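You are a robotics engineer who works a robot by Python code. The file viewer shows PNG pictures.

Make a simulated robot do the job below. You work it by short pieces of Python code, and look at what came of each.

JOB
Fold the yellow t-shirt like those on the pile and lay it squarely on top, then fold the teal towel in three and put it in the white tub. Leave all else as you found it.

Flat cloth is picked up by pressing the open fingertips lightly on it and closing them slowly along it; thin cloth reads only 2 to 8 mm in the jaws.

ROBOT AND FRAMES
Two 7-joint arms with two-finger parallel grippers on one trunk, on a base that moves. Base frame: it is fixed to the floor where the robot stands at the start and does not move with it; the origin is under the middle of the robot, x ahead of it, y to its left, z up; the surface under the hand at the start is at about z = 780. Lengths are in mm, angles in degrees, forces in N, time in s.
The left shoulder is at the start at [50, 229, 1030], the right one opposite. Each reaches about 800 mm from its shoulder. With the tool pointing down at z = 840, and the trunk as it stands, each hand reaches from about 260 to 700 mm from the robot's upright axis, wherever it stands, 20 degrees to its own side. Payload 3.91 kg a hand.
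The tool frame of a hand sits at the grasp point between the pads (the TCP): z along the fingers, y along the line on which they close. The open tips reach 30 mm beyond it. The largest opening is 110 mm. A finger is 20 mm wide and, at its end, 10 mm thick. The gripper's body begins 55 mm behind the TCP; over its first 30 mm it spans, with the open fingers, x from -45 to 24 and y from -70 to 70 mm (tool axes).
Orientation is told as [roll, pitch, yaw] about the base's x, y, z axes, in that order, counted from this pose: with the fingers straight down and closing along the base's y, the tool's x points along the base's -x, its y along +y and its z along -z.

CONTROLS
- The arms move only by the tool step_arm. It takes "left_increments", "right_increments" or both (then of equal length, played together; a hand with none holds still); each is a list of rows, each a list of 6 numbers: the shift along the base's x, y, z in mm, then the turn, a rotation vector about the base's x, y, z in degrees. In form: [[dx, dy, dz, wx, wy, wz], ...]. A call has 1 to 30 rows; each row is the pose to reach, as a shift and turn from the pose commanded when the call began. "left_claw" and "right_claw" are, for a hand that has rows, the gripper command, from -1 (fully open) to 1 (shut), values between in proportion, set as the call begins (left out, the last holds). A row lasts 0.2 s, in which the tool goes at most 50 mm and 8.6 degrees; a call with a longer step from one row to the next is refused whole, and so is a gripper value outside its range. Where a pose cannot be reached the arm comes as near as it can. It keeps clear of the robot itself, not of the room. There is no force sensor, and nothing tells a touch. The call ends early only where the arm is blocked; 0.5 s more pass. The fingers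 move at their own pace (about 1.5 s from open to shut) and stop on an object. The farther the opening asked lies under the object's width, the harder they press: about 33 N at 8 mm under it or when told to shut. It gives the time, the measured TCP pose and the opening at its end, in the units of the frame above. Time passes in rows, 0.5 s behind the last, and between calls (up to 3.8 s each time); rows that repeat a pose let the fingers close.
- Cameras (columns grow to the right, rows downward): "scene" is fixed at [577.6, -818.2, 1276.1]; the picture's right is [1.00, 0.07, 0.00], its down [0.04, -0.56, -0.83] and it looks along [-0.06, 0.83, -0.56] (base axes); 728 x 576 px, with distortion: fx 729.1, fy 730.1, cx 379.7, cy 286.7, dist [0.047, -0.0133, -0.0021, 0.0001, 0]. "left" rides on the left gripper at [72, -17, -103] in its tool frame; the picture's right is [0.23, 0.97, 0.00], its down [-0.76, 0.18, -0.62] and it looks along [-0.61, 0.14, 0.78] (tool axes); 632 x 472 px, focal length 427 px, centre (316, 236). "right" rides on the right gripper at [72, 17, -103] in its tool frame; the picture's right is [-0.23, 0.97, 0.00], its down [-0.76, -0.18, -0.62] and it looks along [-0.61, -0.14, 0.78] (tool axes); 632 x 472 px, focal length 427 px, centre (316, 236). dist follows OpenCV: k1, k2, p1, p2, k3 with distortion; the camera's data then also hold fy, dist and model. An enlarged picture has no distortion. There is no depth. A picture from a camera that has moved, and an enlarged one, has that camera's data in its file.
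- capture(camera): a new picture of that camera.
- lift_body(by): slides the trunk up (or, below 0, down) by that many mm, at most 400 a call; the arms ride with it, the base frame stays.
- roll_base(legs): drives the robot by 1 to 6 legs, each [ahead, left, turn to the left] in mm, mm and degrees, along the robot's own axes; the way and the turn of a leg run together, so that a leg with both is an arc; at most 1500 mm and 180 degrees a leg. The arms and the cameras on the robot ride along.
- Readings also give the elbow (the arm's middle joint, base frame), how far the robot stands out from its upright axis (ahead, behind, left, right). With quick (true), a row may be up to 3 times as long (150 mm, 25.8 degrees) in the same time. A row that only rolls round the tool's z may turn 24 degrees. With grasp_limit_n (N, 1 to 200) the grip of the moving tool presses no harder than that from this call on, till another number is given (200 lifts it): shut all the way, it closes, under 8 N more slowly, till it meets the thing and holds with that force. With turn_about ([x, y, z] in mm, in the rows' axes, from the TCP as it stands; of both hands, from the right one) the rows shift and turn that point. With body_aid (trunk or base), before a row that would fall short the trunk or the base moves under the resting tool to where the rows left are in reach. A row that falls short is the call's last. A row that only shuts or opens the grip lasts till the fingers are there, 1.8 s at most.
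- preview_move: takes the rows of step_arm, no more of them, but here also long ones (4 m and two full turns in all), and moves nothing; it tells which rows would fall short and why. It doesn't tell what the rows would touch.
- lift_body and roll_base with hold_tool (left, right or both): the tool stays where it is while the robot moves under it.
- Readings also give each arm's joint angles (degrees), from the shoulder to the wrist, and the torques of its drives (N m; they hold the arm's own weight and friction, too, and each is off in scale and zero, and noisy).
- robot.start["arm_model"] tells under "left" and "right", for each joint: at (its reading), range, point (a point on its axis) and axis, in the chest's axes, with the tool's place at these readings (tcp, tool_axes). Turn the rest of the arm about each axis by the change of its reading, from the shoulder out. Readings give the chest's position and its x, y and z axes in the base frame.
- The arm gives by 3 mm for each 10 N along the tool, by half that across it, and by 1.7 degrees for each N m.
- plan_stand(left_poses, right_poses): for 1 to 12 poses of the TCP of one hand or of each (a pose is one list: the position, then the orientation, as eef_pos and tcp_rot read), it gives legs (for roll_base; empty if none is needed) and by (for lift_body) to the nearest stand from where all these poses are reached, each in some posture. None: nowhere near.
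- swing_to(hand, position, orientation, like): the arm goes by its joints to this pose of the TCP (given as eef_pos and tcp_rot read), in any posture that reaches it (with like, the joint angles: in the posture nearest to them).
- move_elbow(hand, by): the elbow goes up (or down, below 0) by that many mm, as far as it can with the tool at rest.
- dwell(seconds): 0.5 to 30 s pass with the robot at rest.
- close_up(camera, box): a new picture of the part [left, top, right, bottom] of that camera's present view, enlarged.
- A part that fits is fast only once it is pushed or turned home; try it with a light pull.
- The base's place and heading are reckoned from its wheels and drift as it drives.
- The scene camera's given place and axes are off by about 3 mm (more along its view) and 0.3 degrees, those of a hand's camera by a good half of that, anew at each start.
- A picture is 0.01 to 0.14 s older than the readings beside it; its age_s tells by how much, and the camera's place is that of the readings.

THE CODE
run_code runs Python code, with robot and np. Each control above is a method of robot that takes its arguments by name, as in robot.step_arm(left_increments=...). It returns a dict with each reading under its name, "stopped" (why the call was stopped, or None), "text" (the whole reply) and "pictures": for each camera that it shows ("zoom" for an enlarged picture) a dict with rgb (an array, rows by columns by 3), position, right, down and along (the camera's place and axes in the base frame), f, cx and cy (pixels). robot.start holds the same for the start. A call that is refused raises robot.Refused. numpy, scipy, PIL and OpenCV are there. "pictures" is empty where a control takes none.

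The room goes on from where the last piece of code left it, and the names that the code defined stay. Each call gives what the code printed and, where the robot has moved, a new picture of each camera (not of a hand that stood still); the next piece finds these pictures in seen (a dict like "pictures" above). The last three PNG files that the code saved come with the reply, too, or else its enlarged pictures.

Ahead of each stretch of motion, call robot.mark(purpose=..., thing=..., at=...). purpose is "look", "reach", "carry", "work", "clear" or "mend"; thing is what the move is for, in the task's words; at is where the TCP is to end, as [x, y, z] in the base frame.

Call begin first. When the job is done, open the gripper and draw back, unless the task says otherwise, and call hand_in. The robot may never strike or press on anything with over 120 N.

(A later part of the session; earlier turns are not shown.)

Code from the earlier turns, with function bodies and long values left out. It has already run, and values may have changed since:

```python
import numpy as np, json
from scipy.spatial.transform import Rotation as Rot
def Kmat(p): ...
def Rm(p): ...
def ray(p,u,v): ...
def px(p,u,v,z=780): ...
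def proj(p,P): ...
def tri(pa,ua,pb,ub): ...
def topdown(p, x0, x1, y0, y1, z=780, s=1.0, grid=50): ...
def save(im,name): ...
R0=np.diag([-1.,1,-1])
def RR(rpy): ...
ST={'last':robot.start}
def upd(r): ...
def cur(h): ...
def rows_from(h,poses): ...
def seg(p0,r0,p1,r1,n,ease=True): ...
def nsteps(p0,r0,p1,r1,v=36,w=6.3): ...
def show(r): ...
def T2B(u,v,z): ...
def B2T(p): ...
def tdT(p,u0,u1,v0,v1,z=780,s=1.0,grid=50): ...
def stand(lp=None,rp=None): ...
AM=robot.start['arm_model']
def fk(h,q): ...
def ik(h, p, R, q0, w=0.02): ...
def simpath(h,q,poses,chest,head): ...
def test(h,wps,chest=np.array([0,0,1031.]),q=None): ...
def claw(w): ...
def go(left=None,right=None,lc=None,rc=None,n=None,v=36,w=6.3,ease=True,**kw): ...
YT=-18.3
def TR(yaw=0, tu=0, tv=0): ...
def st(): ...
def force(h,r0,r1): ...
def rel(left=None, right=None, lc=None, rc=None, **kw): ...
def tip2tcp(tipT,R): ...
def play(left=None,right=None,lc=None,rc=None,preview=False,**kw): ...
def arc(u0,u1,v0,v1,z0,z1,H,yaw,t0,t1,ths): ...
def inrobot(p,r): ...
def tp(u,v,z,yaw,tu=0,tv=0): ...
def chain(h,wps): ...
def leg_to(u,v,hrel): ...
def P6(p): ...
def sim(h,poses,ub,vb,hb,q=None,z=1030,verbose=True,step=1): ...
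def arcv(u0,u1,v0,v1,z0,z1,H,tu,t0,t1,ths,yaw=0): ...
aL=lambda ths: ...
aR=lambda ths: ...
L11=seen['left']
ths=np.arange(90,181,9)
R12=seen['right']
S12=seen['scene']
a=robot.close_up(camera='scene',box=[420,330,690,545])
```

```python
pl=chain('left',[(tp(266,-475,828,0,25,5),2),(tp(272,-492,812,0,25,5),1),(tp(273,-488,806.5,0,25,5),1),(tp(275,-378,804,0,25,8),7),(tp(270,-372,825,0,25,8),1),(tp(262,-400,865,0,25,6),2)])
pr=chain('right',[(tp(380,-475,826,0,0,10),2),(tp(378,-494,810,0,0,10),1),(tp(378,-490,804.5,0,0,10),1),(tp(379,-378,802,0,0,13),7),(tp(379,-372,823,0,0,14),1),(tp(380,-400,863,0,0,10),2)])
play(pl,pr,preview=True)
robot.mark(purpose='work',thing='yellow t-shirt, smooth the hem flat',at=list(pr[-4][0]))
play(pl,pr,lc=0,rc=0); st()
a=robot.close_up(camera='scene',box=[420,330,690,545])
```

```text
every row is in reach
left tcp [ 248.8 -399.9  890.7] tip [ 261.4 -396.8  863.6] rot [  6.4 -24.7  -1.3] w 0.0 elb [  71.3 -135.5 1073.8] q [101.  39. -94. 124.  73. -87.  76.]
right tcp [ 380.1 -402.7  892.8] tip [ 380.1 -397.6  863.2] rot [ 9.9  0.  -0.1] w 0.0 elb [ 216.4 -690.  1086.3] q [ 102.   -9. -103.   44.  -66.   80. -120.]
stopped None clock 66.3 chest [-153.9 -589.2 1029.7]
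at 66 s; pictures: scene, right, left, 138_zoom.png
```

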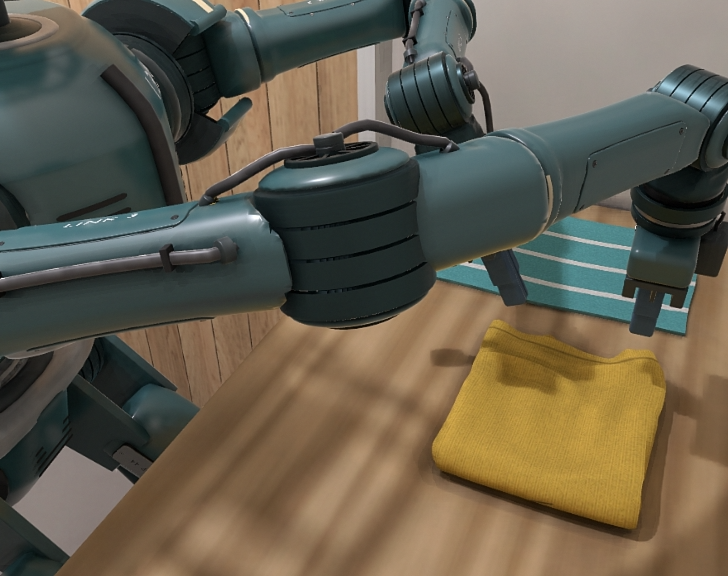

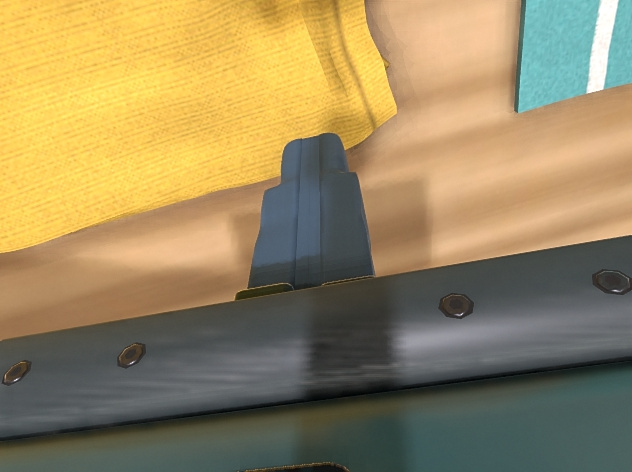

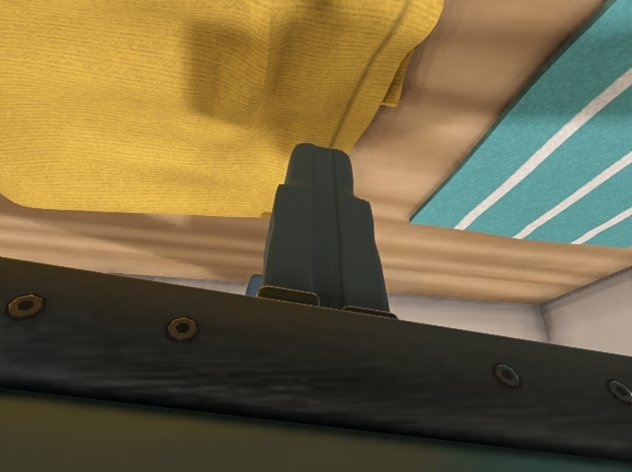

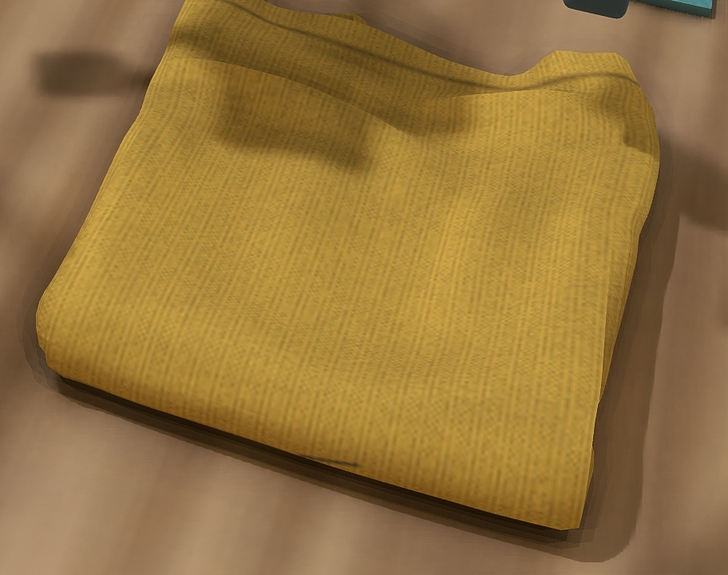

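```python
R13=seen['right'];L13=seen['left'];S13=seen['scene']
a=robot.close_up(camera='scene',box=[450,290,690,440])['pictures']['zoom']; save(a['rgb'],'a.png')
save(tdT(S13,180,480,-660,-300,s=2.5,z=795,grid=20),'td_s.png')
save(tdT(R13,300,480,-560,-260,s=3,z=795,grid=20),'td_r.png')
print('towel corner',B2T(px(R13,518,111,z=784)),'collar',B2T(px(R13,391,65,z=784)))
print(B2T(tri(R13,(397,112),S13,(652,353))[0]))
```

```text
towel corner [ 425.8 -277.1  784. ] collar [ 380.1 -346.3  784. ]
[ 394.  -352.6  804.6]
at 66 s; pictures: a.png, td_s.png, td_r.png
```

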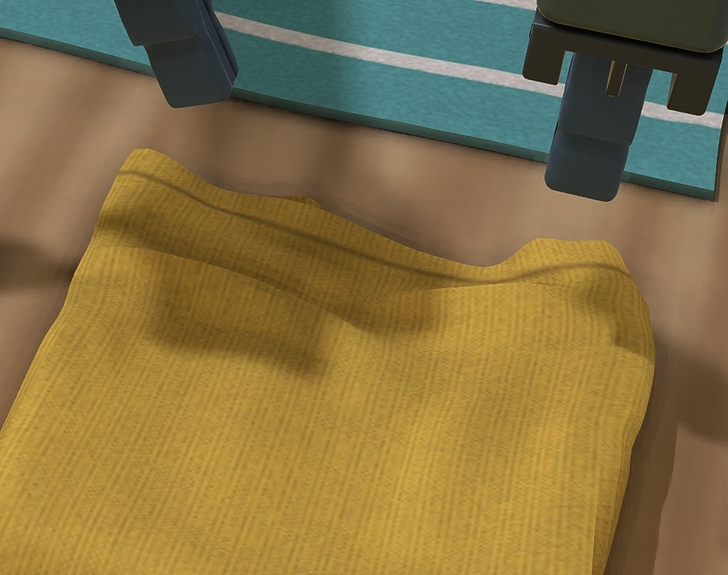

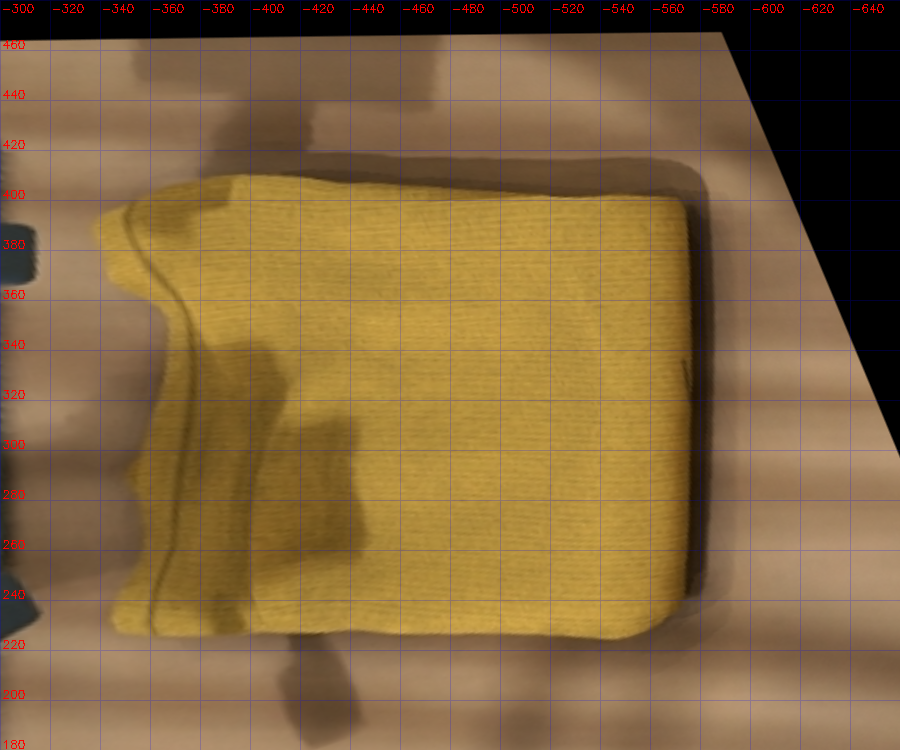

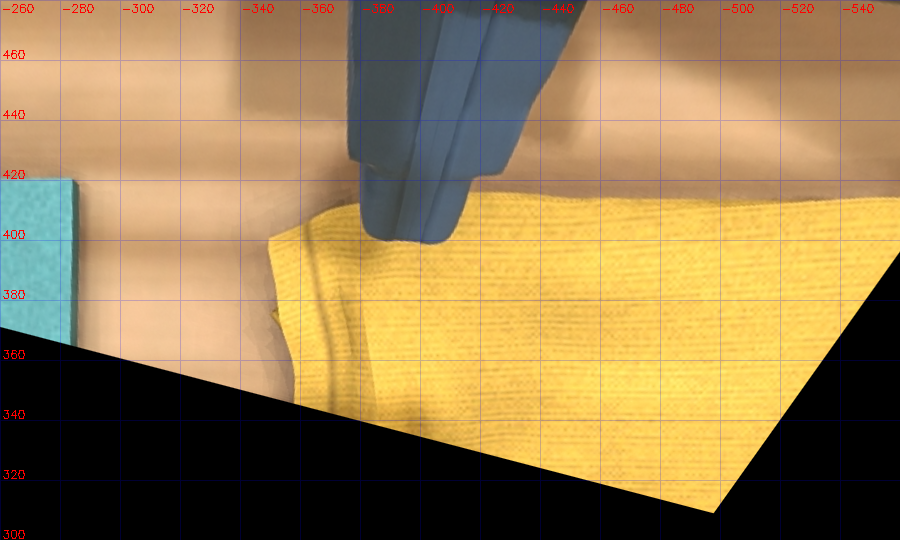

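```python
def pair(cu,cv,z,psi,aL=25,aR=0,tv=0,half=62,dzl=4):
    Rz=RR([0,0,psi]); out=[]
    for sgn,a,dz in ((-1,aL,dzl*np.sin(np.radians(abs(aL)))/np.sin(np.radians(25))),(1,aR,dzl*np.sin(np.radians(abs(aR)))/np.sin(np.radians(25)))):
        R=RR([0,0,YT])*Rz*Rot.from_rotvec(np.radians([tv,0,0]))*Rot.from_rotvec(np.radians([0,-a,0]))
        d=Rz.apply([sgn*half,0,0])
        out.append((tip2tcp((cu+d[0],cv+d[1],z+dz),R),R))
    return out
for aL_,aR_,tv in ((25,0,0),(12,-13,0),(0,-25,0),(12,-13,15),(0,-25,15),(0,-25,25)):
    ps=[pair(243,-870,1030,-178,aL_,aR_,tv),pair(252,-1080,816,-178,aL_,aR_,tv)]
    print(aL_,aR_,tv,stand(lp=[P6(p[0]) for p in ps],rp=[P6(p[1]) for p in ps]))
for v in (-1000,-1050,-1100):
    print(v,stand(lp=[P6(tp(250,v,816,-180))]))
```

```text
25 0 0 None
12 -13 0 None
0 -25 0 None
12 -13 15 None
0 -25 15 (array([-211.5, -680.8]), -68.6, -100.0, [[-75.0, -75.0, 0.0], [0.0, 0.0, -60.0]])
0 -25 25 (array([-211.5, -680.8]), -68.6, -100.0, [[-75.0, -75.0, 0.0], [0.0, 0.0, -60.0]])
-1000 (array([-186.2, -828.6]), -38.6, 100.0, [[-75.0, -225.0, 0.0], [0.0, 0.0, -30.0]])
-1050 (array([-260.2, -841.3]), -68.6, 0.0, [[-150.0, -225.0, 0.0], [0.0, 0.0, -60.0]])
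-1100 (array([-260.2, -841.3]), -68.6, 0.0, [[-150.0, -225.0, 0.0], [0.0, 0.0, -60.0]])
at 66 s; pictures: scene
```

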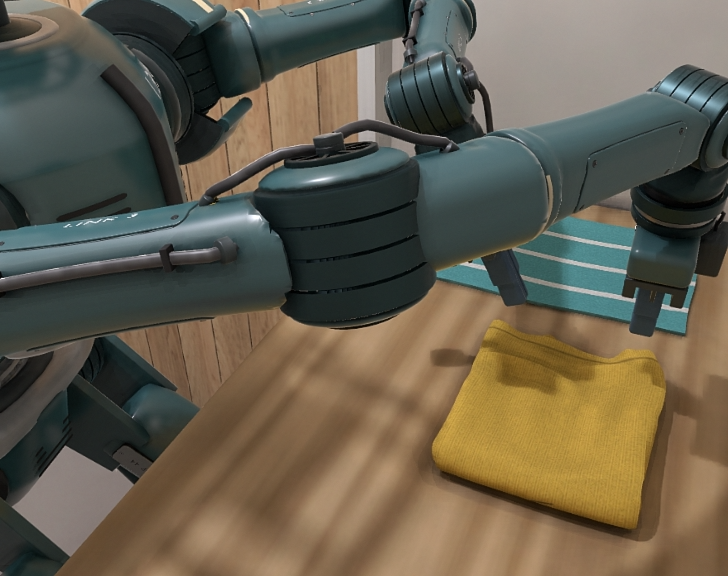

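```python
def axes0(h):
    m=AM[h]; R=np.eye(3); out=[]
    for i in range(7):
        a=np.array(m['axis'][i]); a/=np.linalg.norm(a); out.append(R@a)
        R=R@Rot.from_rotvec(a*np.radians(-m['at'][i])).as_matrix()
    return np.round(out)
AX={h:axes0(h) for h in ('left','right')}; print(AX)
LO=np.array(AM['left']['range'])[:,0]; HI=np.array(AM['left']['range'])[:,1]
def rv(a,d): return Rot.from_rotvec(np.array(a)*np.radians(d)).as_matrix()
def aik(h,p,R,phis):
    # returns list of (phi,q,elbow) in chest frame ; phi 0 = elbow outward horizontal, + = up
    A=AX[h]; sg=1 if h=='left' else -1
    S=np.array([50,229.*sg,0]); W=p-190*R[:,2]; d=np.linalg.norm(W-S)
    e=np.array([20,0,-310.]); f=np.array([-20,0,-300.])
    qs=np.linspace(8,150,285); ds=[np.linalg.norm(e+rv(A[3],q)@f) for q in qs] if 'D4' not in ST else ST['D4']; ST['D4']=ds
    if d>ds[0] or d<ds[-1]: return []
    q4=np.interp(-d,-np.array(ds),qs); w0=e+rv(A[3],q4)@f
    a0=w0/np.linalg.norm(w0); b0=e-(e@a0)*a0; b0/=np.linalg.norm(b0); F0=np.stack([a0,b0,np.cross(a0,b0)],1)
    a=(W-S)/d; o=np.cross([0,0,1.],a)*sg; o/=np.linalg.norm(o); up=np.cross(a,o)*sg; out=[]
    for ph in phis:
        b=o*np.cos(np.radians(ph))+up*np.sin(np.radians(ph)); R3=np.stack([a,b,np.cross(a,b)],1)@F0.T
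        y,x,z=Rot.from_matrix(R3).as_euler('YXZ',degrees=True)
        q123=[y*A[0][1],x*A[1][0],z*A[2][2]]
        Rw=(R3@rv(A[3],q4)).T@R@R0
        z1,y2,z3=Rot.from_matrix(Rw).as_euler('ZYZ',degrees=True); c=[]
        for (aa,bb,cc) in ((z1,y2,z3),(z1+180,-y2,z3+180)):
            q=np.array(q123+[q4,aa*A[4][2],bb*A[5][1],cc*A[6][2]]); q[[4,6]]=(q[[4,6]]+180)%360-180
            c.append(q)
        q=[x for x in c if np.sign(x[5])==-sg][0]
        out.append((ph,q,S+R3@e,W))
    return out
for h in ('left','right'):
    q=np.array(ST['last'][h+'_joint angles']); p,Rt,pts=fk(h,q)
    o=aik(h,p,Rt,range(-90,91,2)); b=min(o,key=lambda x:np.linalg.norm(x[2]-pts[3])); print(q,b)
```

```text
{'left': array([[ 0., -1.,  0.],
       [ 1.,  0., -0.],
       [-0., -0.,  1.],
       [ 0., -1.,  0.],
       [-0.,  0.,  1.],
       [-0., -1.,  0.],
       [-0.,  0.,  1.]]), 'right': array([[ 0., -1.,  0.],
       [-1.,  0., -0.],
       [-0.,  0., -1.],
       [ 0., -1., -0.],
       [ 0.,  0., -1.],
       [ 0., -1., -0.],
       [ 0.,  0., -1.]])}
[100.8  39.2 -94.5 124.1  72.7 -86.7  76. ] (6, array([100.7,  39.2, -94.3, 124.1,  72.7, -86.8,  76. ]), array([298.7, 409.5,  45.3]), array([347.8, 113.1,  34.5]))
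[ 101.5   -9.  -103.2   43.6  -66.4   79.6 -119.6] (18, array([ 101.5,   -9. , -103.2,   43.6,  -66.4,   79.6, -119.6]), array([ 348. , -161.2,   55.9]), array([551.6,  59.9,  52.5]))
at 66 s; pictures: none, as the robot has not moved
```

```python
def feas(h,pose,ub,vb,hb,zc,phis=range(-90,91,6),mg=4):
    ch=T2B(ub,vb,zc); Rz=RR([0,0,hb+YT]).as_matrix(); out=[]
    for ph,q,E,W in aik(h,Rz.T@(pose[0]-ch),Rz.T@pose[1].as_matrix()@R0,phis):
        if np.any(q<LO+mg) or np.any(q>HI-mg) or q[3]<22: continue
        Et=B2T(Rz@E+ch); sg=1 if h=='left' else -1
        if Et[1]<-1100 or (Et[1]>-100 and Et[0]>-160): continue
        if Et[0]>-80 and Et[2]<880: continue
        if E[1]*sg<200 and E[0]<260: continue
        out.append((ph,q,Et,B2T(Rz@W+ch)))
    return out
res=[]
for aL_,aR_,tv in ((12,-13,0),(4,-21,0),(4,-21,-6)):
  ps=[pair(243,-868,1025,-178,aL_,aR_,0),pair(248,-990,925,-178,aL_,aR_,0),pair(252,-1085,816,-178,aL_,aR_,tv)]
  for ub in (-160,-200):
    for vb in (-760,-800,-830):
      for hb in (-20,-30,-40,-50):
        for zc in (1080,1150):
            fl=[feas('left',p[0],ub,vb,hb,zc,range(-60,61,20)) for p in ps[::-1]]
            if min(map(len,fl))==0: continue
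            frr=[feas('right',p[1],ub,vb,hb,zc) for p in ps]
            if min(map(len,frr))==0: continue
            print(aL_,aR_,tv,ub,vb,hb,zc,'Lq4',round(fl[0][0][1][3]),[[x[0] for x in f] for f in frr])
```

```text
12 -13 0 -160 -760 -40 1150 Lq4 42 [[36, 42, 48], [60, 66, 72], [-72, -66]]
12 -13 0 -160 -760 -50 1150 Lq4 62 [[-24, -18, 24, 30, 36, 42, 48], [54, 60, 66, 72], [-60]]
12 -13 0 -200 -760 -50 1080 Lq4 56 [[6, 12, 18, 24, 30, 36, 42], [48, 54, 60, 66], [-72, -66, -60]]
12 -13 0 -200 -760 -50 1150 Lq4 51 [[0, 6, 12, 18, 24, 30, 36], [-54, -48, 48, 54, 60], [-72, -66, -60]]
4 -21 0 -160 -760 -40 1150 Lq4 51 [[42, 48], [66, 72], [-72, -66]]
4 -21 0 -160 -760 -50 1080 Lq4 72 [[-24, 30, 36, 42], [54, 60], [-66]]
4 -21 0 -160 -760 -50 1150 Lq4 68 [[-30, 36, 42, 48], [60, 66], [-66, -60]]
4 -21 0 -200 -760 -40 1080 Lq4 44 [[-24, 36, 42], [60], [-72]]
4 -21 0 -200 -760 -40 1150 Lq4 38 [[-30, 36, 42, 48, 54], [60, 66, 72], [-72, -66]]
4 -21 0 -200 -760 -50 1080 Lq4 64 [[-12, -6, 0, 6, 12, 18, 24, 30, 36, 42], [54, 60], [-72, -66]]
4 -21 0 -200 -760 -50 1150 Lq4 59 [[-24, -18, 18, 24, 30, 36, 42, 48], [-66, -60, -54, 54, 60, 66], [-66, -60]]
4 -21 0 -200 -800 -50 1080 Lq4 75 [[24, 30, 36, 42], [60], [-72]]
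4 -21 -6 -160 -760 -40 1080 Lq4 46 [[42, 48, 54], [60, 66], [-72]]
4 -21 -6 -160 -760 -40 1150 Lq4 40 [[42, 48], [66, 72], [-78, -72]]
4 -21 -6 -160 -760 -50 1080 Lq4 65 [[-24, 30, 36, 42], [54, 60], [-72]]
4 -21 -6 -160 -760 -50 1150 Lq4 61 [[-30, 36, 42, 48], [60, 66], [-66]]
4 -21 -6 -160 -800 -40 1150 Lq4 57 [[48], [66], [-78]]
4 -21 -6 -200 -760 -40 1080 Lq4 30 [[-24, 36, 42], [60], [-72]]
4 -21 -6 -200 -760 -50 1080 Lq4 55 [[-12, -6, 0, 6, 12, 18, 24, 30, 36, 42], [54, 60], [-78, -72, -66]]
4 -21 -6 -200 -760 -50 1150 Lq4 51 [[-24, -18, 18, 24, 30, 36, 42, 48], [-66, -60, -54, 54, 60, 66], [-66, -60]]
at 66 s; pictures: none, as the robot has not moved
```

```python
for aL_,aR_,tv in ((4,-21,0),(0,-25,0)):
  ps=[pair(243,-868,1025,-178,aL_,aR_,0),pair(248,-990,925,-178,aL_,aR_,0),pair(252,-1082,816,-178,aL_,aR_,tv)]
  for ub in (-190,-220,-250):
    for vb in (-670,-700,-730):
      for hb in (-50,-56,-62):
        for zc in (1030,1090):
            fl=[feas('left',p[0],ub,vb,hb,zc,range(-60,61,20)) for p in ps[::-1]]
            if min(map(len,fl))==0: continue
            frr=[feas('right',p[1],ub,vb,hb,zc,range(-10,61,10),mg=3) for p in ps]
            if min(map(len,frr))<2: continue
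            print(aL_,aR_,tv,ub,vb,hb,zc,'Lq4',round(fl[0][0][1][3]),[[x[0] for x in f] for f in frr],[round(min(x[2][1] for x in f)) for f in frr],'j2',round(frr[0][0][1][1]))
```

```text
4 -21 0 -190 -670 -50 1030 Lq4 24 [[-10, 0, 10, 20, 30, 40], [20, 30, 40, 50, 60], [40, 50, 60]] [-1053, -1096, -1093] j2 -6
4 -21 0 -190 -670 -56 1030 Lq4 44 [[-10, 0, 10, 20, 30, 40], [-10, 0, 10, 20, 30, 40, 50, 60], [20, 30, 40, 50, 60]] [-1033, -1089, -1096] j2 -13
4 -21 0 -190 -670 -56 1090 Lq4 43 [[-10, 0, 10, 20, 30, 40, 50], [-10, 0, 10, 20, 30, 40, 50, 60], [-10, 20, 30, 40, 50, 60]] [-1047, -1094, -1097] j2 -11
4 -21 0 -190 -670 -62 1030 Lq4 56 [[-10, 0, 10, 20, 30, 40], [-10, 0, 10, 20, 30, 40, 50, 60], [-10, 0, 10, 20, 30, 40, 50, 60]] [-1011, -1063, -1075] j2 -19
4 -21 0 -190 -670 -62 1090 Lq4 55 [[-10, 0, 10, 20, 30, 40], [-10, 0, 10, 20, 30, 40, 50, 60], [-10, 0, 10, 20, 30, 40, 50, 60]] [-1026, -1070, -1072] j2 -17
4 -21 0 -190 -700 -50 1030 Lq4 45 [[-10, 0, 10, 20, 30, 40], [40, 50, 60], [50, 60]] [-1068, -1082, -1097] j2 -10
4 -21 0 -190 -700 -56 1030 Lq4 57 [[-10, 0, 10, 20, 30, 40], [20, 30, 40, 50, 60], [40, 50, 60]] [-1049, -1098, -1097] j2 -16
4 -21 0 -190 -700 -56 1090 Lq4 56 [[-10, 0, 10, 20, 30, 40], [30, 40, 50, 60], [50, 60]] [-1063, -1091, -1083] j2 -14
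4 -21 0 -190 -700 -62 1030 Lq4 67 [[0, 10, 20, 30, 40], [-10, 0, 10, 20, 30, 40, 50, 60], [20, 30, 40, 50, 60]] [-1028, -1088, -1097] j2 -20
4 -21 0 -190 -700 -62 1090 Lq4 66 [[0, 10, 20, 30, 40], [-10, 0, 10, 20, 30, 40, 50, 60], [-10, 20, 30, 40, 50, 60]] [-1043, -1094, -1098] j2 -18
4 -21 0 -190 -730 -62 1030 Lq4 76 [[20, 30], [20, 30, 40, 50, 60], [40, 50, 60]] [-1034, -1097, -1099] j2 -20
4 -21 0 -190 -730 -62 1090 Lq4 75 [[20, 30, 40], [30, 40, 50, 60], [50, 60]] [-1048, -1091, -1084] j2 -19
4 -21 0 -220 -670 -56 1030 Lq4 33 [[-10, 0, 10, 20, 30, 40], [-10, 0, 10, 20, 30, 40, 50, 60], [-10, 0, 10, 20, 30, 40, 50, 60]] [-1012, -1069, -1083] j2 -17
4 -21 0 -220 -670 -56 1090 Lq4 31 [[-10, 0, 10, 20, 30, 40, 50], [-10, 0, 10, 20, 30, 40, 50, 60], [-10, 0, 10, 20, 30, 40, 50]] [-1028, -1076, -1080] j2 -15
4 -21 0 -220 -670 -62 1090 Lq4 47 [[10, 20, 30, 40], [-10, 0, 10, 20, 30, 40, 50], [-10, 0, 10, 20, 30, 40, 50]] [-1002, -1049, -1044] j2 -19
4 -21 0 -220 -700 -50 1030 Lq4 33 [[-10, 0, 10, 20, 30, 40], [30, 40, 50, 60], [50, 60]] [-1049, -1089, -1086] j2 -14
4 -21 0 -220 -700 -50 1090 Lq4 31 [[-10, 0, 10, 20, 30, 40, 50], [30, 40, 50, 60], [50, 60]] [-1063, -1097, -1090] j2 -12
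4 -21 0 -220 -700 -56 1030 Lq4 49 [[0, 10, 20, 30, 40], [-10, 0, 10, 20, 30, 40, 50, 60], [30, 40, 50, 60]] [-1028, -1093, -1095] j2 -18
4 -21 0 -220 -700 -56 1090 Lq4 48 [[-10, 0, 10, 20, 30, 40, 50], [-10, 0, 10, 20, 30, 40, 50, 60], [30, 40, 50, 60]] [-1043, -1099, -1095] j2 -18
4 -21 0 -220 -730 -56 1030 Lq4 60 [[20, 30], [30, 40, 50, 60], [50, 60]] [-1033, -1089, -1088] j2 -19
4 -21 0 -220 -730 -56 1090 Lq4 59 [[10, 20, 30, 40], [30, 40, 50, 60], [50, 60]] [-1055, -1096, -1091] j2 -19
4 -21 0 -250 -730 -50 1030 Lq4 38 [[10, 20, 30, 40], [30, 40, 50, 60], [50, 60]] [-1037, -1093, -1095] j2 -19
4 -21 0 -250 -730 -50 1090 Lq4 36 [[-10, 0, 10, 20, 30, 40, 50], [30, 40, 50, 60], [50, 60]] [-1056, -1100, -1096] j2 -20
0 -25 0 -190 -670 -50 1030 Lq4 32 [[-10, 0, 10, 20, 30, 40, 50], [30, 40, 50, 60], [40, 50, 60]] [-1062, -1087, -1099] j2 -4
0 -25 0 -190 -670 -56 1030 Lq4 48 [[-10, 0, 10, 20, 30, 40], [-10, 0, 10, 20, 30, 40, 50, 60], [30, 40, 50, 60]] [-1043, -1097, -1093] j2 -10
0 -25 0 -190 -670 -56 1090 Lq4 47 [[-10, 0, 10, 20, 30, 40, 50], [10, 20, 30, 40, 50, 60], [30, 40, 50]] [-1056, -1099, -1095] j2 -8
0 -25 0 -190 -670 -62 1030 Lq4 60 [[-10, 0, 10, 20, 30, 40], [-10, 0, 10, 20, 30, 40, 50, 60], [-10, 0, 10, 20, 30, 40, 50, 60]] [-1022, -1073, -1085] j2 -17
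0 -25 0 -190 -670 -62 1090 Lq4 59 [[-10, 0, 10, 20, 30, 40, 50], [-10, 0, 10, 20, 30, 40, 50, 60], [-10, 0, 10, 20, 30, 40, 50, 60]] [-1036, -1079, -1081] j2 -15
0 -25 0 -190 -700 -56 1030 Lq4 60 [[-10, 0, 10, 20, 30, 40], [30, 40, 50, 60], [50, 60]] [-1059, -1090, -1084] j2 -14
0 -25 0 -190 -700 -56 1090 Lq4 59 [[-10, 0, 10, 20, 30, 40], [30, 40, 50, 60], [50, 60]] [-1072, -1098, -1089] j2 -12
0 -25 0 -190 -700 -62 1030 Lq4 70 [[0, 10, 20, 30, 40], [-10, 0, 10, 20, 30, 40, 50, 60], [30, 40, 50, 60]] [-1039, -1097, -1096] j2 -18
0 -25 0 -190 -700 -62 1090 Lq4 69 [[-10, 0, 10, 20, 30, 40], [10, 20, 30, 40, 50, 60], [30, 40, 50, 60]] [-1053, -1099, -1097] j2 -18
0 -25 0 -190 -730 -62 1030 Lq4 78 [[10, 20, 30], [30, 40, 50, 60], [50, 60]] [-1052, -1092, -1087] j2 -19
0 -25 0 -190 -730 -62 1090 Lq4 77 [[0, 10, 20, 30, 40], [30, 40, 50, 60], [50, 60]] [-1068, -1099, -1091] j2 -20
0 -25 0 -220 -670 -56 1030 Lq4 39 [[-10, 0, 10, 20, 30, 40], [-10, 0, 10, 20, 30, 40, 50, 60], [-10, 0, 10, 20, 30, 40, 50, 60]] [-1024, -1080, -1094] j2 -15
0 -25 0 -220 -670 -56 1090 Lq4 37 [[-10, 0, 10, 20, 30, 40, 50], [-10, 0, 10, 20, 30, 40, 50, 60], [-10, 0, 10, 20, 30, 40, 50]] [-1038, -1085, -1090] j2 -13
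0 -25 0 -220 -670 -62 1030 Lq4 53 [[0, 10, 20, 30, 40], [-10, 0, 10, 20, 30, 40, 50, 60], [-10, 0, 10, 20, 30, 40, 50, 60]] [-1001, -1053, -1062] j2 -19
0 -25 0 -220 -670 -62 1090 Lq4 51 [[-10, 0, 10, 20, 30, 40, 50], [-10, 0, 10, 20, 30, 40, 50, 60], [-10, 0, 10, 20, 30, 40, 50]] [-1017, -1060, -1058] j2 -19
0 -25 0 -220 -700 -50 1030 Lq4 39 [[-10, 0, 10, 20, 30, 40], [30, 40, 50, 60], [50, 60]] [-1060, -1097, -1092] j2 -12
0 -25 0 -220 -700 -56 1030 Lq4 53 [[-10, 0, 10, 20, 30, 40], [10, 20, 30, 40, 50, 60], [40, 50, 60]] [-1040, -1099, -1090] j2 -18
0 -25 0 -220 -700 -56 1090 Lq4 52 [[-10, 0, 10, 20, 30, 40, 50], [20, 30, 40, 50, 60], [40, 50, 60]] [-1054, -1097, -1092] j2 -16
0 -25 0 -220 -700 -62 1030 Lq4 63 [[20, 30, 40], [-10, 0, 10, 20, 30, 40, 50, 60], [-10, 0, 10, 20, 30, 40, 50, 60]] [-1008, -1078, -1093] j2 -20
0 -25 0 -220 -700 -62 1090 Lq4 62 [[10, 20, 30, 40], [-10, 0, 10, 20, 30, 40, 50], [-10, 0, 10, 20, 30, 40, 50]] [-1031, -1084, -1089] j2 -20
0 -25 0 -220 -730 -56 1030 Lq4 64 [[0, 10, 20, 30, 40], [30, 40, 50, 60], [50, 60]] [-1054, -1098, -1095] j2 -19
0 -25 0 -220 -730 -56 1090 Lq4 63 [[-10, 0, 10, 20, 30, 40], [40, 50, 60], [50, 60]] [-1068, -1086, -1098] j2 -20
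0 -25 0 -250 -670 -56 1030 Lq4 24 [[-10, 0, 10, 20, 30, 40], [-10, 0, 10, 20, 30, 40, 50, 60], [-10, 0, 10, 20, 30, 40, 50, 60]] [-1001, -1058, -1069] j2 -20
0 -25 0 -250 -700 -50 1030 Lq4 24 [[-10, 0, 10, 20, 30, 40], [20, 30, 40, 50, 60], [40, 50, 60]] [-1039, -1095, -1097] j2 -16
0 -25 0 -250 -700 -56 1030 Lq4 44 [[10, 20, 30, 40], [-10, 0, 10, 20, 30, 40, 50, 60], [-10, 0, 10, 20, 30, 40, 50, 60]] [-1014, -1082, -1100] j2 -20
0 -25 0 -250 -700 -56 1090 Lq4 42 [[0, 10, 20, 30, 40], [-10, 0, 10, 20, 30, 40, 50, 60], [-10, 0, 10, 20, 30, 40, 50, 60]] [-1033, -1088, -1095] j2 -19
at 66 s; pictures: none, as the robot has not moved
```

```python
robot.mark(purpose='reach',thing='folded yellow t-shirt, at the cross fold',at=list(tp(382,-567,791,0,0)[0]))
r=go(left=tp(245,-567,838,0,25),right=tp(383,-567,835,0,0),lc=42,rc=42,n=7); st()
```

```text
left tcp [ 232.5 -570.3  865.2] tip [ 245.2 -570.3  838. ] rot [  0.2 -25.   -0.3] w 42.7 elb [ 155.6 -269.5 1058.1] q [ 96.  10. -93. 114.  69. -88.  95.]
right tcp [ 382.7 -570.7  865.3] tip [ 382.5 -570.7  835.3] rot [ 0.1  0.2 -0.1] w 42.0 elb [ 234.1 -825.8 1105. ] q [ 106.   17. -110.   75.  -71.   79. -116.]
stopped None clock 68.1 chest [-154.1 -588.9 1030.9]
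at 68 s; pictures: scene, right, left
```

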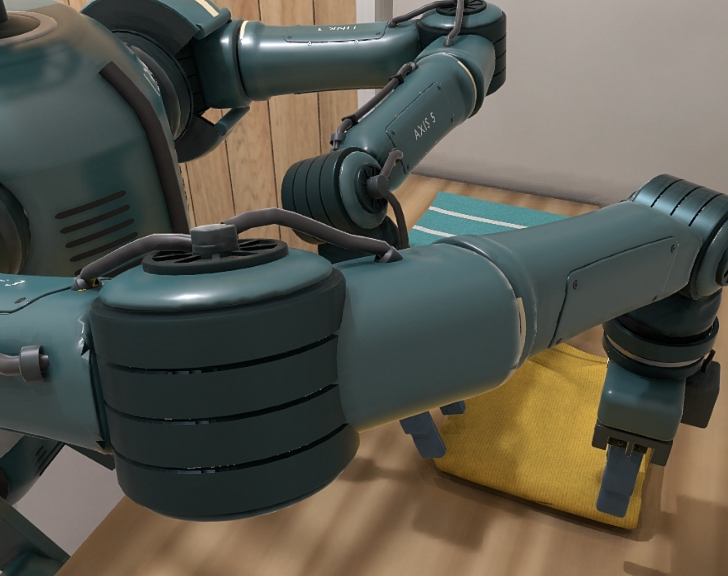

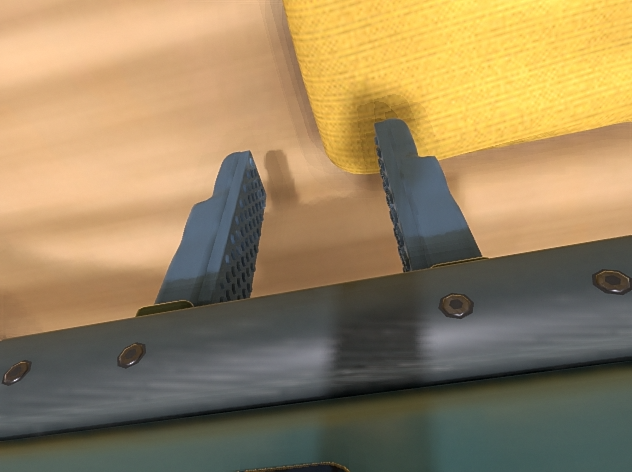

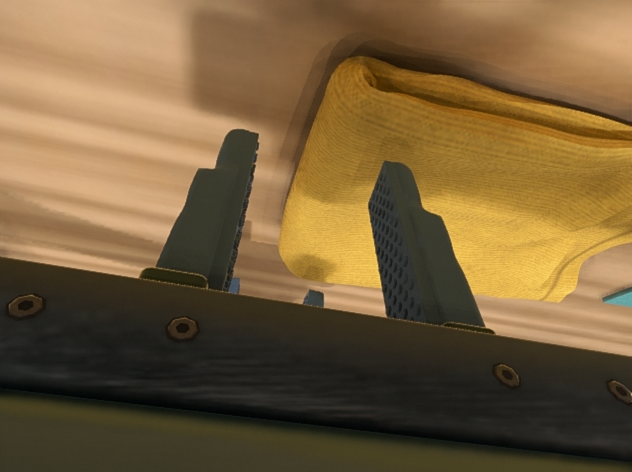

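```python
R14=seen['right'];L14=seen['left']
for uv in ((284,10),(305,95),(325,152)): print('R edge',B2T(px(R14,*uv,z=793)))
for uv in ((328,80),(305,145),(281,230)): print('L edge',B2T(px(L14,*uv,z=793)))
print('R far',B2T(px(R14,450,155,z=805)),B2T(px(R14,450,155,z=795)),'L near',B2T(px(L14,440,78,z=783)))
print('towel',B2T(px(L14,604,299,z=784)))
# profile of the fold on the near side plane
def onu(p,uv,u):
    r=ray(p,*uv); o=np.array(p['position']); a=B2T(o); b=B2T(o+r); return a+(b-a)*(u-a[0])/(b[0]-a[0])
for uv in ((352,57),(345,75),(365,88),(440,108),(560,135),(440,76),(560,112)): print(uv,onu(L14,uv,231))
```

```text
R edge [ 338.6 -574.   793. ]
R edge [ 371.4 -574.2  793. ]
R edge [ 399.  -571.7  793. ]
L edge [ 247.8 -570.2  793. ]
L edge [ 291.5 -571.9  793. ]
L edge [ 387.4 -571.7  793. ]
R far [ 406.5 -518.9  805. ] [ 412.5 -516.7  795. ] L near [ 242.4 -523.3  783. ]
towel [ 428.1 -277.6  784. ]
(352, 57) [ 231.  -564.5  796.8]
(345, 75) [ 231.  -566.6  806.9]
(365, 88) [ 231.  -558.9  811. ]
(440, 108) [ 231.  -530.1  812.4]
(560, 135) [ 231.  -480.8  812.3]
(440, 76) [ 231.  -529.4  795.8]
(560, 112) [ 231.  -478.5  799.9]
at 68 s; pictures: none, as the robot has not moved
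```

```python
ra=ST['last']
fr=[0.35,0.68,0.87,0.96,1]
rb=rel(left=[[16*min(1,1.3*f),6*min(1,1.4*f),-44*f] for f in fr],right=[[-1.5*f,6.5*min(1,f*1.4),-45*f] for f in fr]); st()
for h in ('left','right'): print(h,force(h,ra,rb))
```

```text
left tcp [ 248.4 -563.2  822. ] tip [ 261.  -563.1  794.8] rot [  0.3 -24.8  -0.5] w 42.7 elb [ 156.5 -266.5 1030.2] q [ 91.  11. -98. 111.  63. -84.  94.]
right tcp [ 380.1 -563.3  821.4] tip [ 380.1 -563.3  791.4] rot [ 0.1  0.1 -0.1] w 42.1 elb [ 239.  -822.9 1082.3] q [ 101.   15. -112.   75.  -74.   75. -115.]
stopped None clock 69.5 chest [-154.4 -588.9 1031. ]
left [-0.3  2.1  1. ]
right [-0.  -0.1  3.6]
at 70 s; pictures: scene, right, left
```

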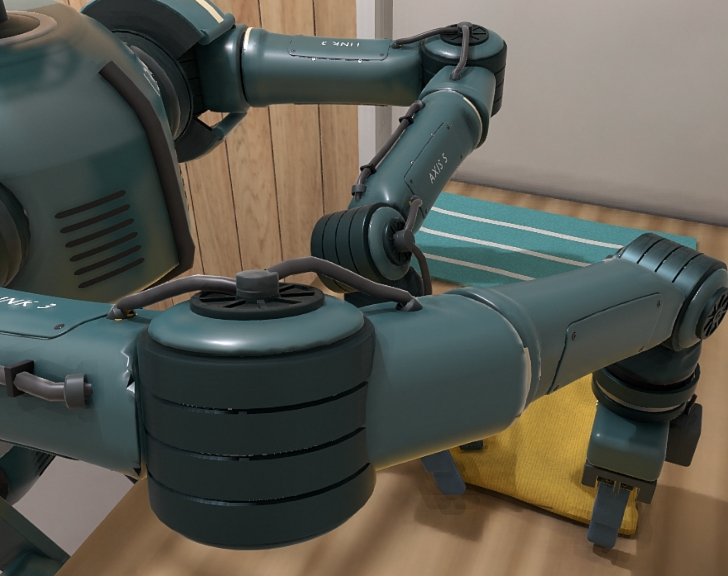

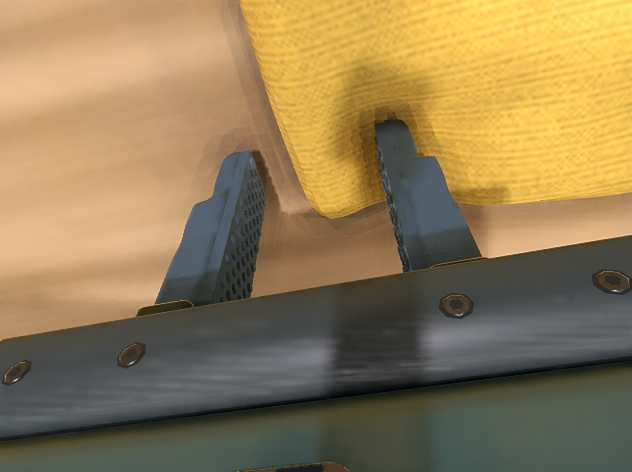

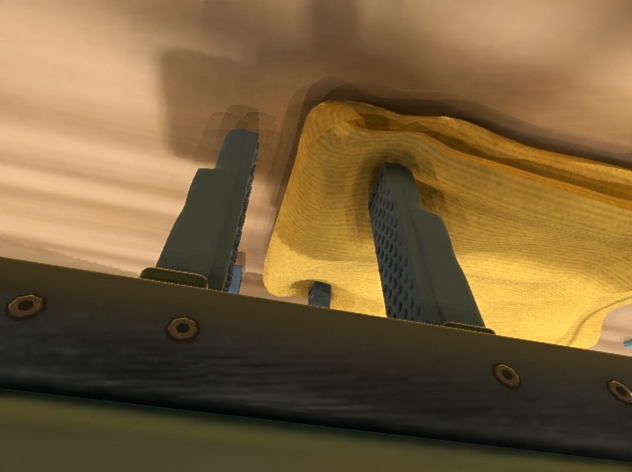

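```python
robot.mark(purpose='work',thing='folded yellow t-shirt, pinch the cross fold',at=list(T2B(380,-549,820)))
rel(left=[[0,6,-2.5]],right=[[0,6,-1.5]],lc=29,rc=29)
rel(left=[[0,5,0]],right=[[0,5,0]],lc=17,rc=17)
r=rel(left=[[0,3.5,0],[0,3.5,0]],right=[[0,3.5,0],[0,3.5,0]],lc=0,rc=0); st()
c=robot.close_up(camera='left',box=[220,60,480,310])
b=robot.close_up(camera='right',box=[160,20,460,245])
```

```text
left tcp [ 248.2 -546.9  821.6] tip [ 261.  -547.   794.5] rot [  0.1 -25.3  -0.6] w 7.9 elb [ 149.6 -249.8 1036.1] q [ 92.  14. -99. 114.  63. -83.  93.]
right tcp [ 382.5 -549.3  821.3] tip [ 382.5 -549.3  791.3] rot [ 0.   0.  -0.2] w 5.5 elb [ 243.  -803.5 1080. ] q [ 101.   13. -112.   72.  -74.   75. -115.]
stopped None clock 72.3 chest [-154.4 -589.3 1031.8]
at 72 s; pictures: scene, right, left, 158_zoom.png, 159_zoom.png
```

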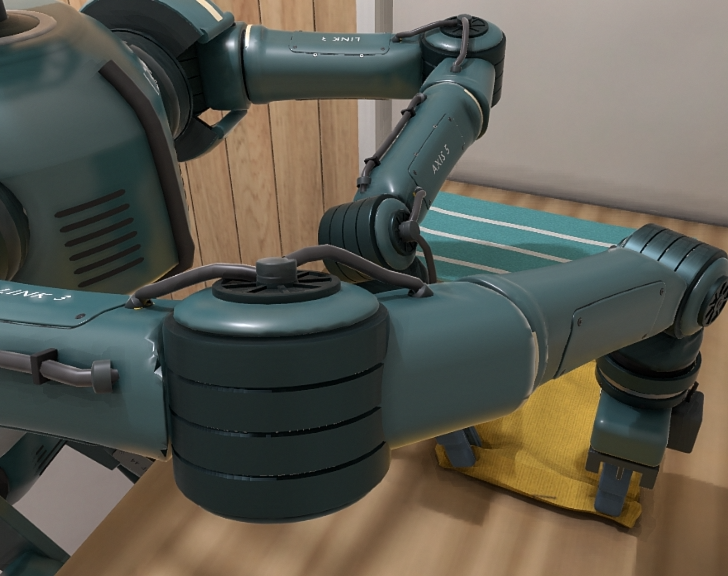

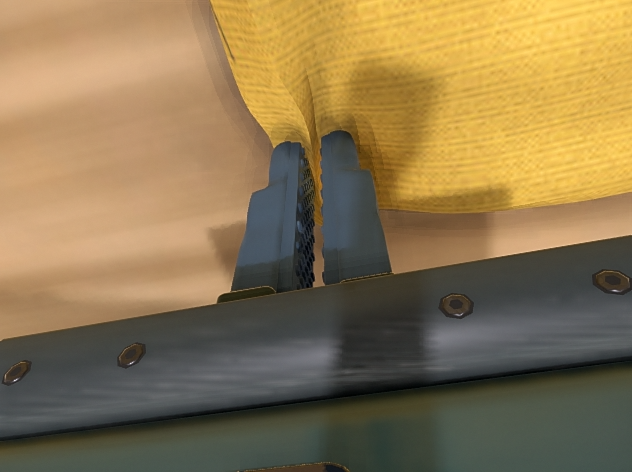

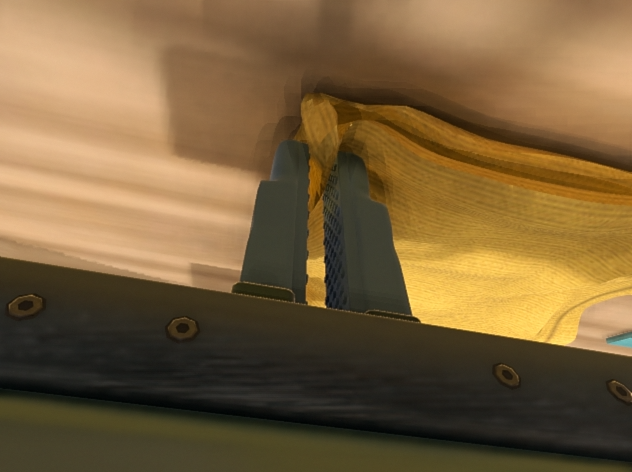

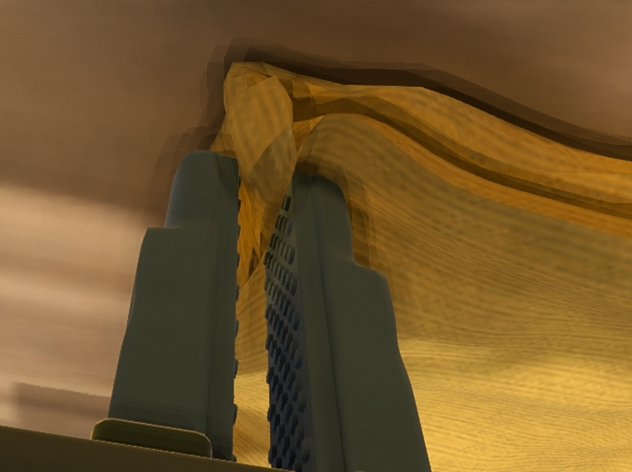

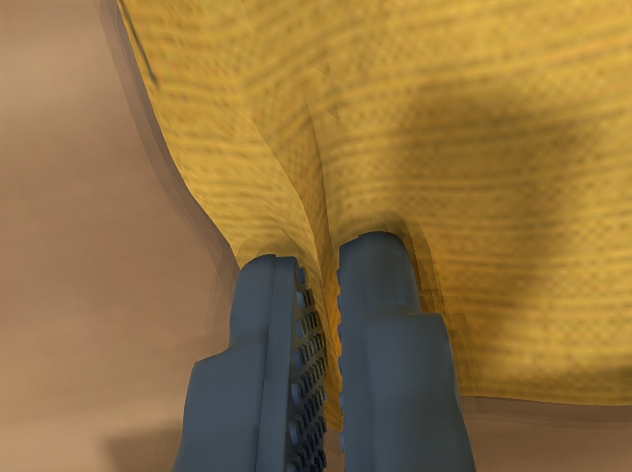

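```python
HALF=60.5
def pr_(cu,cv,z,psi,aL,aR,tv=0): return pair(cu,cv,z,psi,aL,aR,tv,half=HALF,dzl=3.3)
lift=[pr_(321.7,-548+55*f**1.5,791.3+(1045-791.3)*g,0,25,0) for f,g in zip(np.linspace(0,1,12)[1:],[0.04,0.12,0.22,0.34,0.46,0.58,0.69,0.79,0.88,0.95,1])]
def sm(t): return 0.35*t+0.65*(0.5-0.5*np.cos(np.pi*t))
turn=[]
for t in np.linspace(0,1,29)[1:]:
    s=sm(t); turn.append(pr_(321.7+4*s,-493-60*s,1045,-144*s,25-21*s,-21*s))
allp=lift+turn
ql,ol=sim('left',[p[0] for p in allp[2::4]+allp[-1:]],-154,-589,9.7,z=1031)
qr,orr=sim('right',[p[1] for p in allp[2::4]+allp[-1:]],-154,-589,9.7,z=1031)
sub=allp[::2]+allp[-1:]
play([p[0] for p in sub],[p[1] for p in sub],preview=True)
```

```text
left tcp [ 248.5 -540.2  877.6] q [ 97.  16. -93. 115.  71. -86.  91.] err 0.0 0.0 elb [ 143. -241. 1067.] wr [ 168. -540. 1050.]
left tcp [ 248.5 -520.1  996.8] q [108.  19. -81. 111.  86. -94.  82.] err 0.0 0.0 elb [ 124. -226. 1124.] wr [ 168. -520. 1169.]
left tcp [ 248.5 -493.  1075.5] q [ 114.   22.  -75.  105.   94. -100.   75.] err 0.0 0.0 elb [ 104. -214. 1156.] wr [ 168. -493. 1248.]
left tcp [ 251.2 -483.1 1075.6] q [112.  25. -73. 105.  96. -99.  61.] err 0.0 0.0 elb [ 100. -198. 1143.] wr [ 178. -468. 1250.]
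left tcp [ 262.5 -468.7 1075.8] q [108.  28. -69. 100. 100. -98.  35.] err 0.0 0.0 elb [ 100. -185. 1123.] wr [ 206. -434. 1254.]
left tcp [ 286.7 -458.6 1076. ] q [ 104.   25.  -67.   89.  103. -102.    2.] err 0.0 0.0 elb [ 111. -196. 1111.] wr [ 258. -413. 1258.]
left tcp [ 319.4 -462.  1076. ] q [ 104.   17.  -68.   71.  104. -109.  -33.] err 0.0 0.0 elb [ 131. -236. 1114.] wr [ 317. -421. 1261.]
left tcp [ 349.1 -479.4 1075.8] q [ 107.    6.  -70.   53.  100. -114.  -67.] err 0.0 0.0 elb [ 145. -292. 1127.] wr [ 360. -453. 1264.]
left tcp [ 368.  -501.  1075.6] q [ 110.   -4.  -74.   39.   98. -115.  -94.] err 0.0 0.0 elb [ 147. -344. 1140.] wr [ 381. -487. 1265.]
left tcp [ 376.3 -516.2 1075.5] q [ 111.  -10.  -75.   30.   95. -115. -110.] err 0.0 0.0 elb [ 145. -377. 1145.] wr [ 387. -508. 1265.]
left tcp [ 376.3 -516.2 1075.5] q [ 111.  -10.  -75.   30.   95. -115. -110.] err 0.0 0.0 elb [ 145. -377. 1145.] wr [ 387. -508. 1265.]
right tcp [ 382.2 -540.2  877.1] q [ 105.   12. -109.   70.  -70.   81. -116.] err 0.0 0.0 elb [ 235. -800. 1106.] wr [ 382. -540. 1067.]
right tcp [ 382.2 -520.1  996.4] q [ 114.    6. -103.   57.  -64.   94. -120.] err 0.0 0.0 elb [ 217. -769. 1154.] wr [ 382. -520. 1186.]
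right tcp [ 382.2 -493.  1075. ] q [ 119.   -7. -101.   34.  -62.  106. -128.] err 0.0 0.0 elb [ 191. -706. 1175.] wr [ 382. -493. 1265.]
right tcp [ 382.1 -510.5 1075.2] q [ 119.   -3. -101.   38.  -60.  106. -116.] err 0.0 0.0 elb [ 196. -726. 1178.] wr [ 388. -512. 1265.]
right tcp [ 376.  -539.7 1075.5] q [ 121.    5. -102.   48.  -56.  104.  -94.] err 0.0 0.0 elb [ 201. -768. 1185.] wr [ 389. -548. 1265.]
right tcp [ 357.7 -572.2 1075.8] q [ 124.   16. -104.   64.  -51.   97.  -65.] err 0.0 0.0 elb [ 195. -830. 1197.] wr [ 373. -596. 1264.]
right tcp [ 328.7 -595.7 1076. ] q [ 130.   26. -108.   81.  -48.   87.  -33.] err 0.0 0.0 elb [ 173. -888. 1212.] wr [ 332. -637. 1261.]
right tcp [ 299.  -603.6 1076. ] q [ 139.   32. -113.   95.  -49.   76.   -2.] err 0.0 0.0 elb [ 143. -920. 1231.] wr [ 279. -653. 1258.]
right tcp [ 278.1 -600.3 1075.9] q [ 146.   31. -117.  104.  -51.   70.   23.] err 0.0 0.0 elb [ 117. -923. 1253.] wr [ 236. -647. 1255.]
right tcp [ 268.1 -594.9 1075.8] q [ 150.   29. -120.  107.  -52.   67.   38.] err 0.0 0.0 elb [ 101. -913. 1270.] wr [ 213. -635. 1253.]
right tcp [ 268.1 -594.9 1075.8] q [ 150.   29. -120.  107.  -52.   67.   38.] err 0.0 0.0 elb [ 101. -913. 1270.] wr [ 213. -635. 1253.]
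every row is in reach
at 72 s; pictures: scene
```

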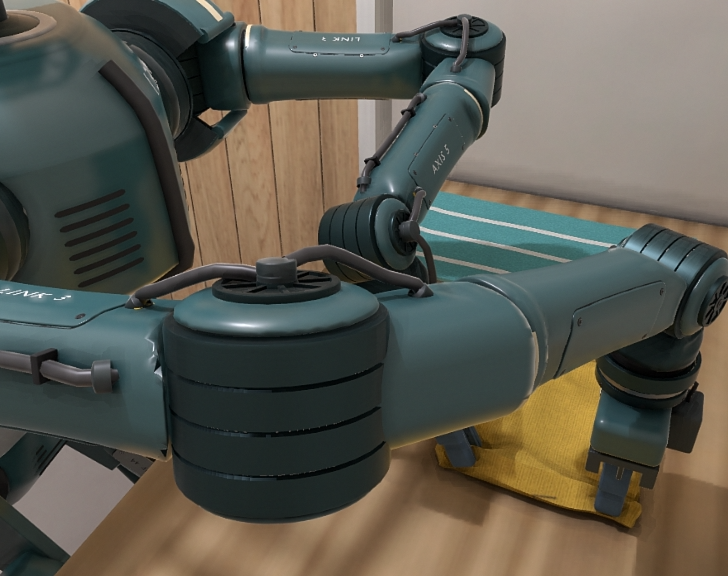

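```python
lift=[pr_(321.7-12*f,-548+50*f**1.5,791.3+(1045-791.3)*g,0,25,0) for f,g in zip(np.linspace(0,1,15)[1:],[0.03,0.09,0.17,0.27,0.37,0.47,0.57,0.66,0.74,0.81,0.87,0.92,0.965,1])]
robot.mark(purpose='carry',thing='folded yellow t-shirt, to the pile',at=list(pr_(252,-1082,816,-178,4,-21)[1][0]))
play([p[0] for p in lift],[p[1] for p in lift]); st()
```

```text
left tcp [ 239.1 -498.2 1075. ] tip [ 251.6 -498.2 1047.7] rot [ -0.1 -24.5   0.4] w 5.0 elb [ 103.3 -214.7 1155.7] q [ 114.   21.  -74.  106.   95. -101.   77.]
right tcp [ 371.2 -498.3 1071.4] tip [ 371.2 -498.3 1041.4] rot [ 0.1 -0.   0.3] w 5.3 elb [ 195.9 -728.6 1180. ] q [ 120.   -2. -100.   43.  -62.  104. -124.]
stopped None clock 75.7 chest [-153.7 -590.1 1029. ]
at 76 s; pictures: scene, right, left
```

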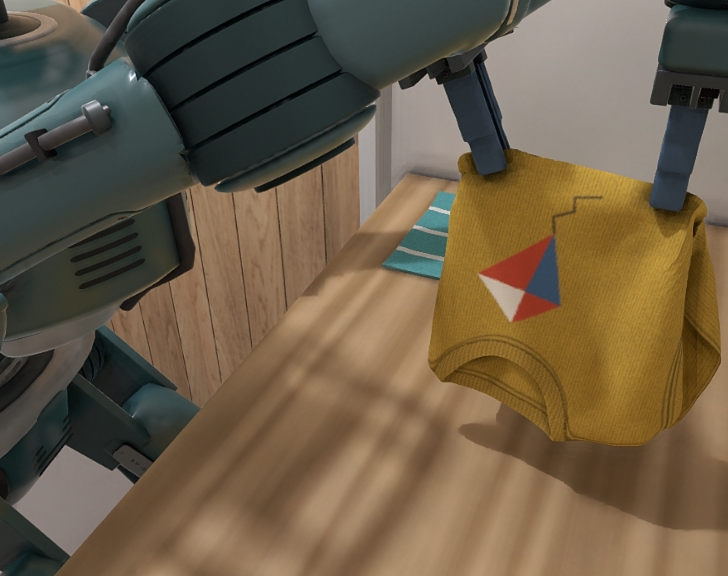

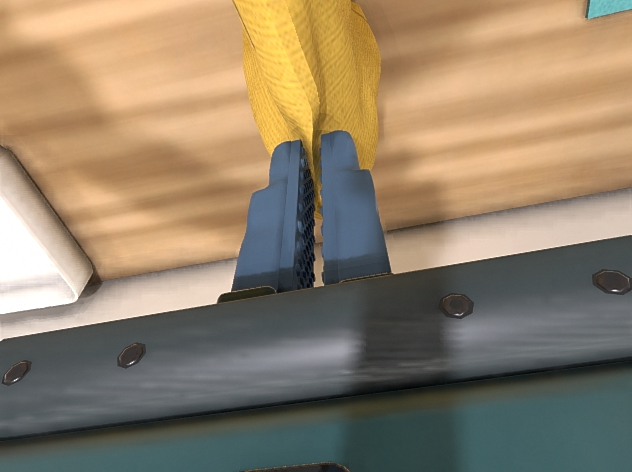

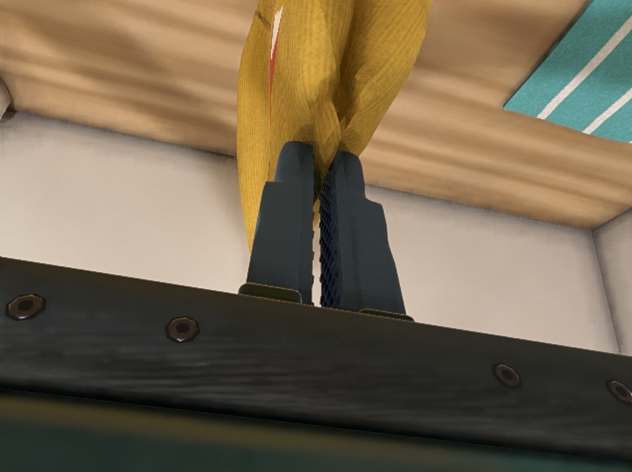

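```python
S15=seen['scene']
a=robot.close_up(camera='scene',box=[380,130,728,470])
def onv(p,uv,v):
    r=ray(p,*uv); o=np.array(p['position']); a=B2T(o); b=B2T(o+r); return a+(b-a)*(v-a[1])/(b[1]-a[1])
for v in (-498,-515,-530):
    print(v,[onv(S15,uv,v) for uv in ((441,381),(556,441),(640,445),(429,362),(684,395))])
print([onv(S15,uv,-505) for uv in ((460,158),(706,200),(580,172))], [onv(S15,(720,360),v) for v in (-498,-480,-460)])
```

```text
-498 [array([ 215.3, -498. ,  825. ]), array([ 325.7, -498. ,  790.7]), array([ 393.8, -498. ,  813. ]), array([ 202.8, -498. ,  843.8]), array([ 414.9, -498. ,  877.6])]
-515 [array([ 220.1, -515. ,  840.5]), array([ 326.8, -515. ,  807.4]), array([ 392.5, -515. ,  829. ]), array([ 208.1, -515. ,  858.7]), array([ 412.8, -515. ,  891.3])]
-530 [array([ 224.4, -530. ,  854.2]), array([ 327.7, -530. ,  822.1]), array([ 391.4, -530. ,  843. ]), array([ 212.7, -530. ,  871.8]), array([ 411. , -530. ,  903.4])]
[array([ 221.1, -505. , 1051.1]), array([ 391. , -505. , 1049.1]), array([ 308., -505., 1055.])] [array([ 431.2, -498. ,  918.8]), array([ 434. , -480. ,  905.7]), array([ 437. , -460. ,  891.3])]
at 77 s; pictures: 165_zoom.png
```

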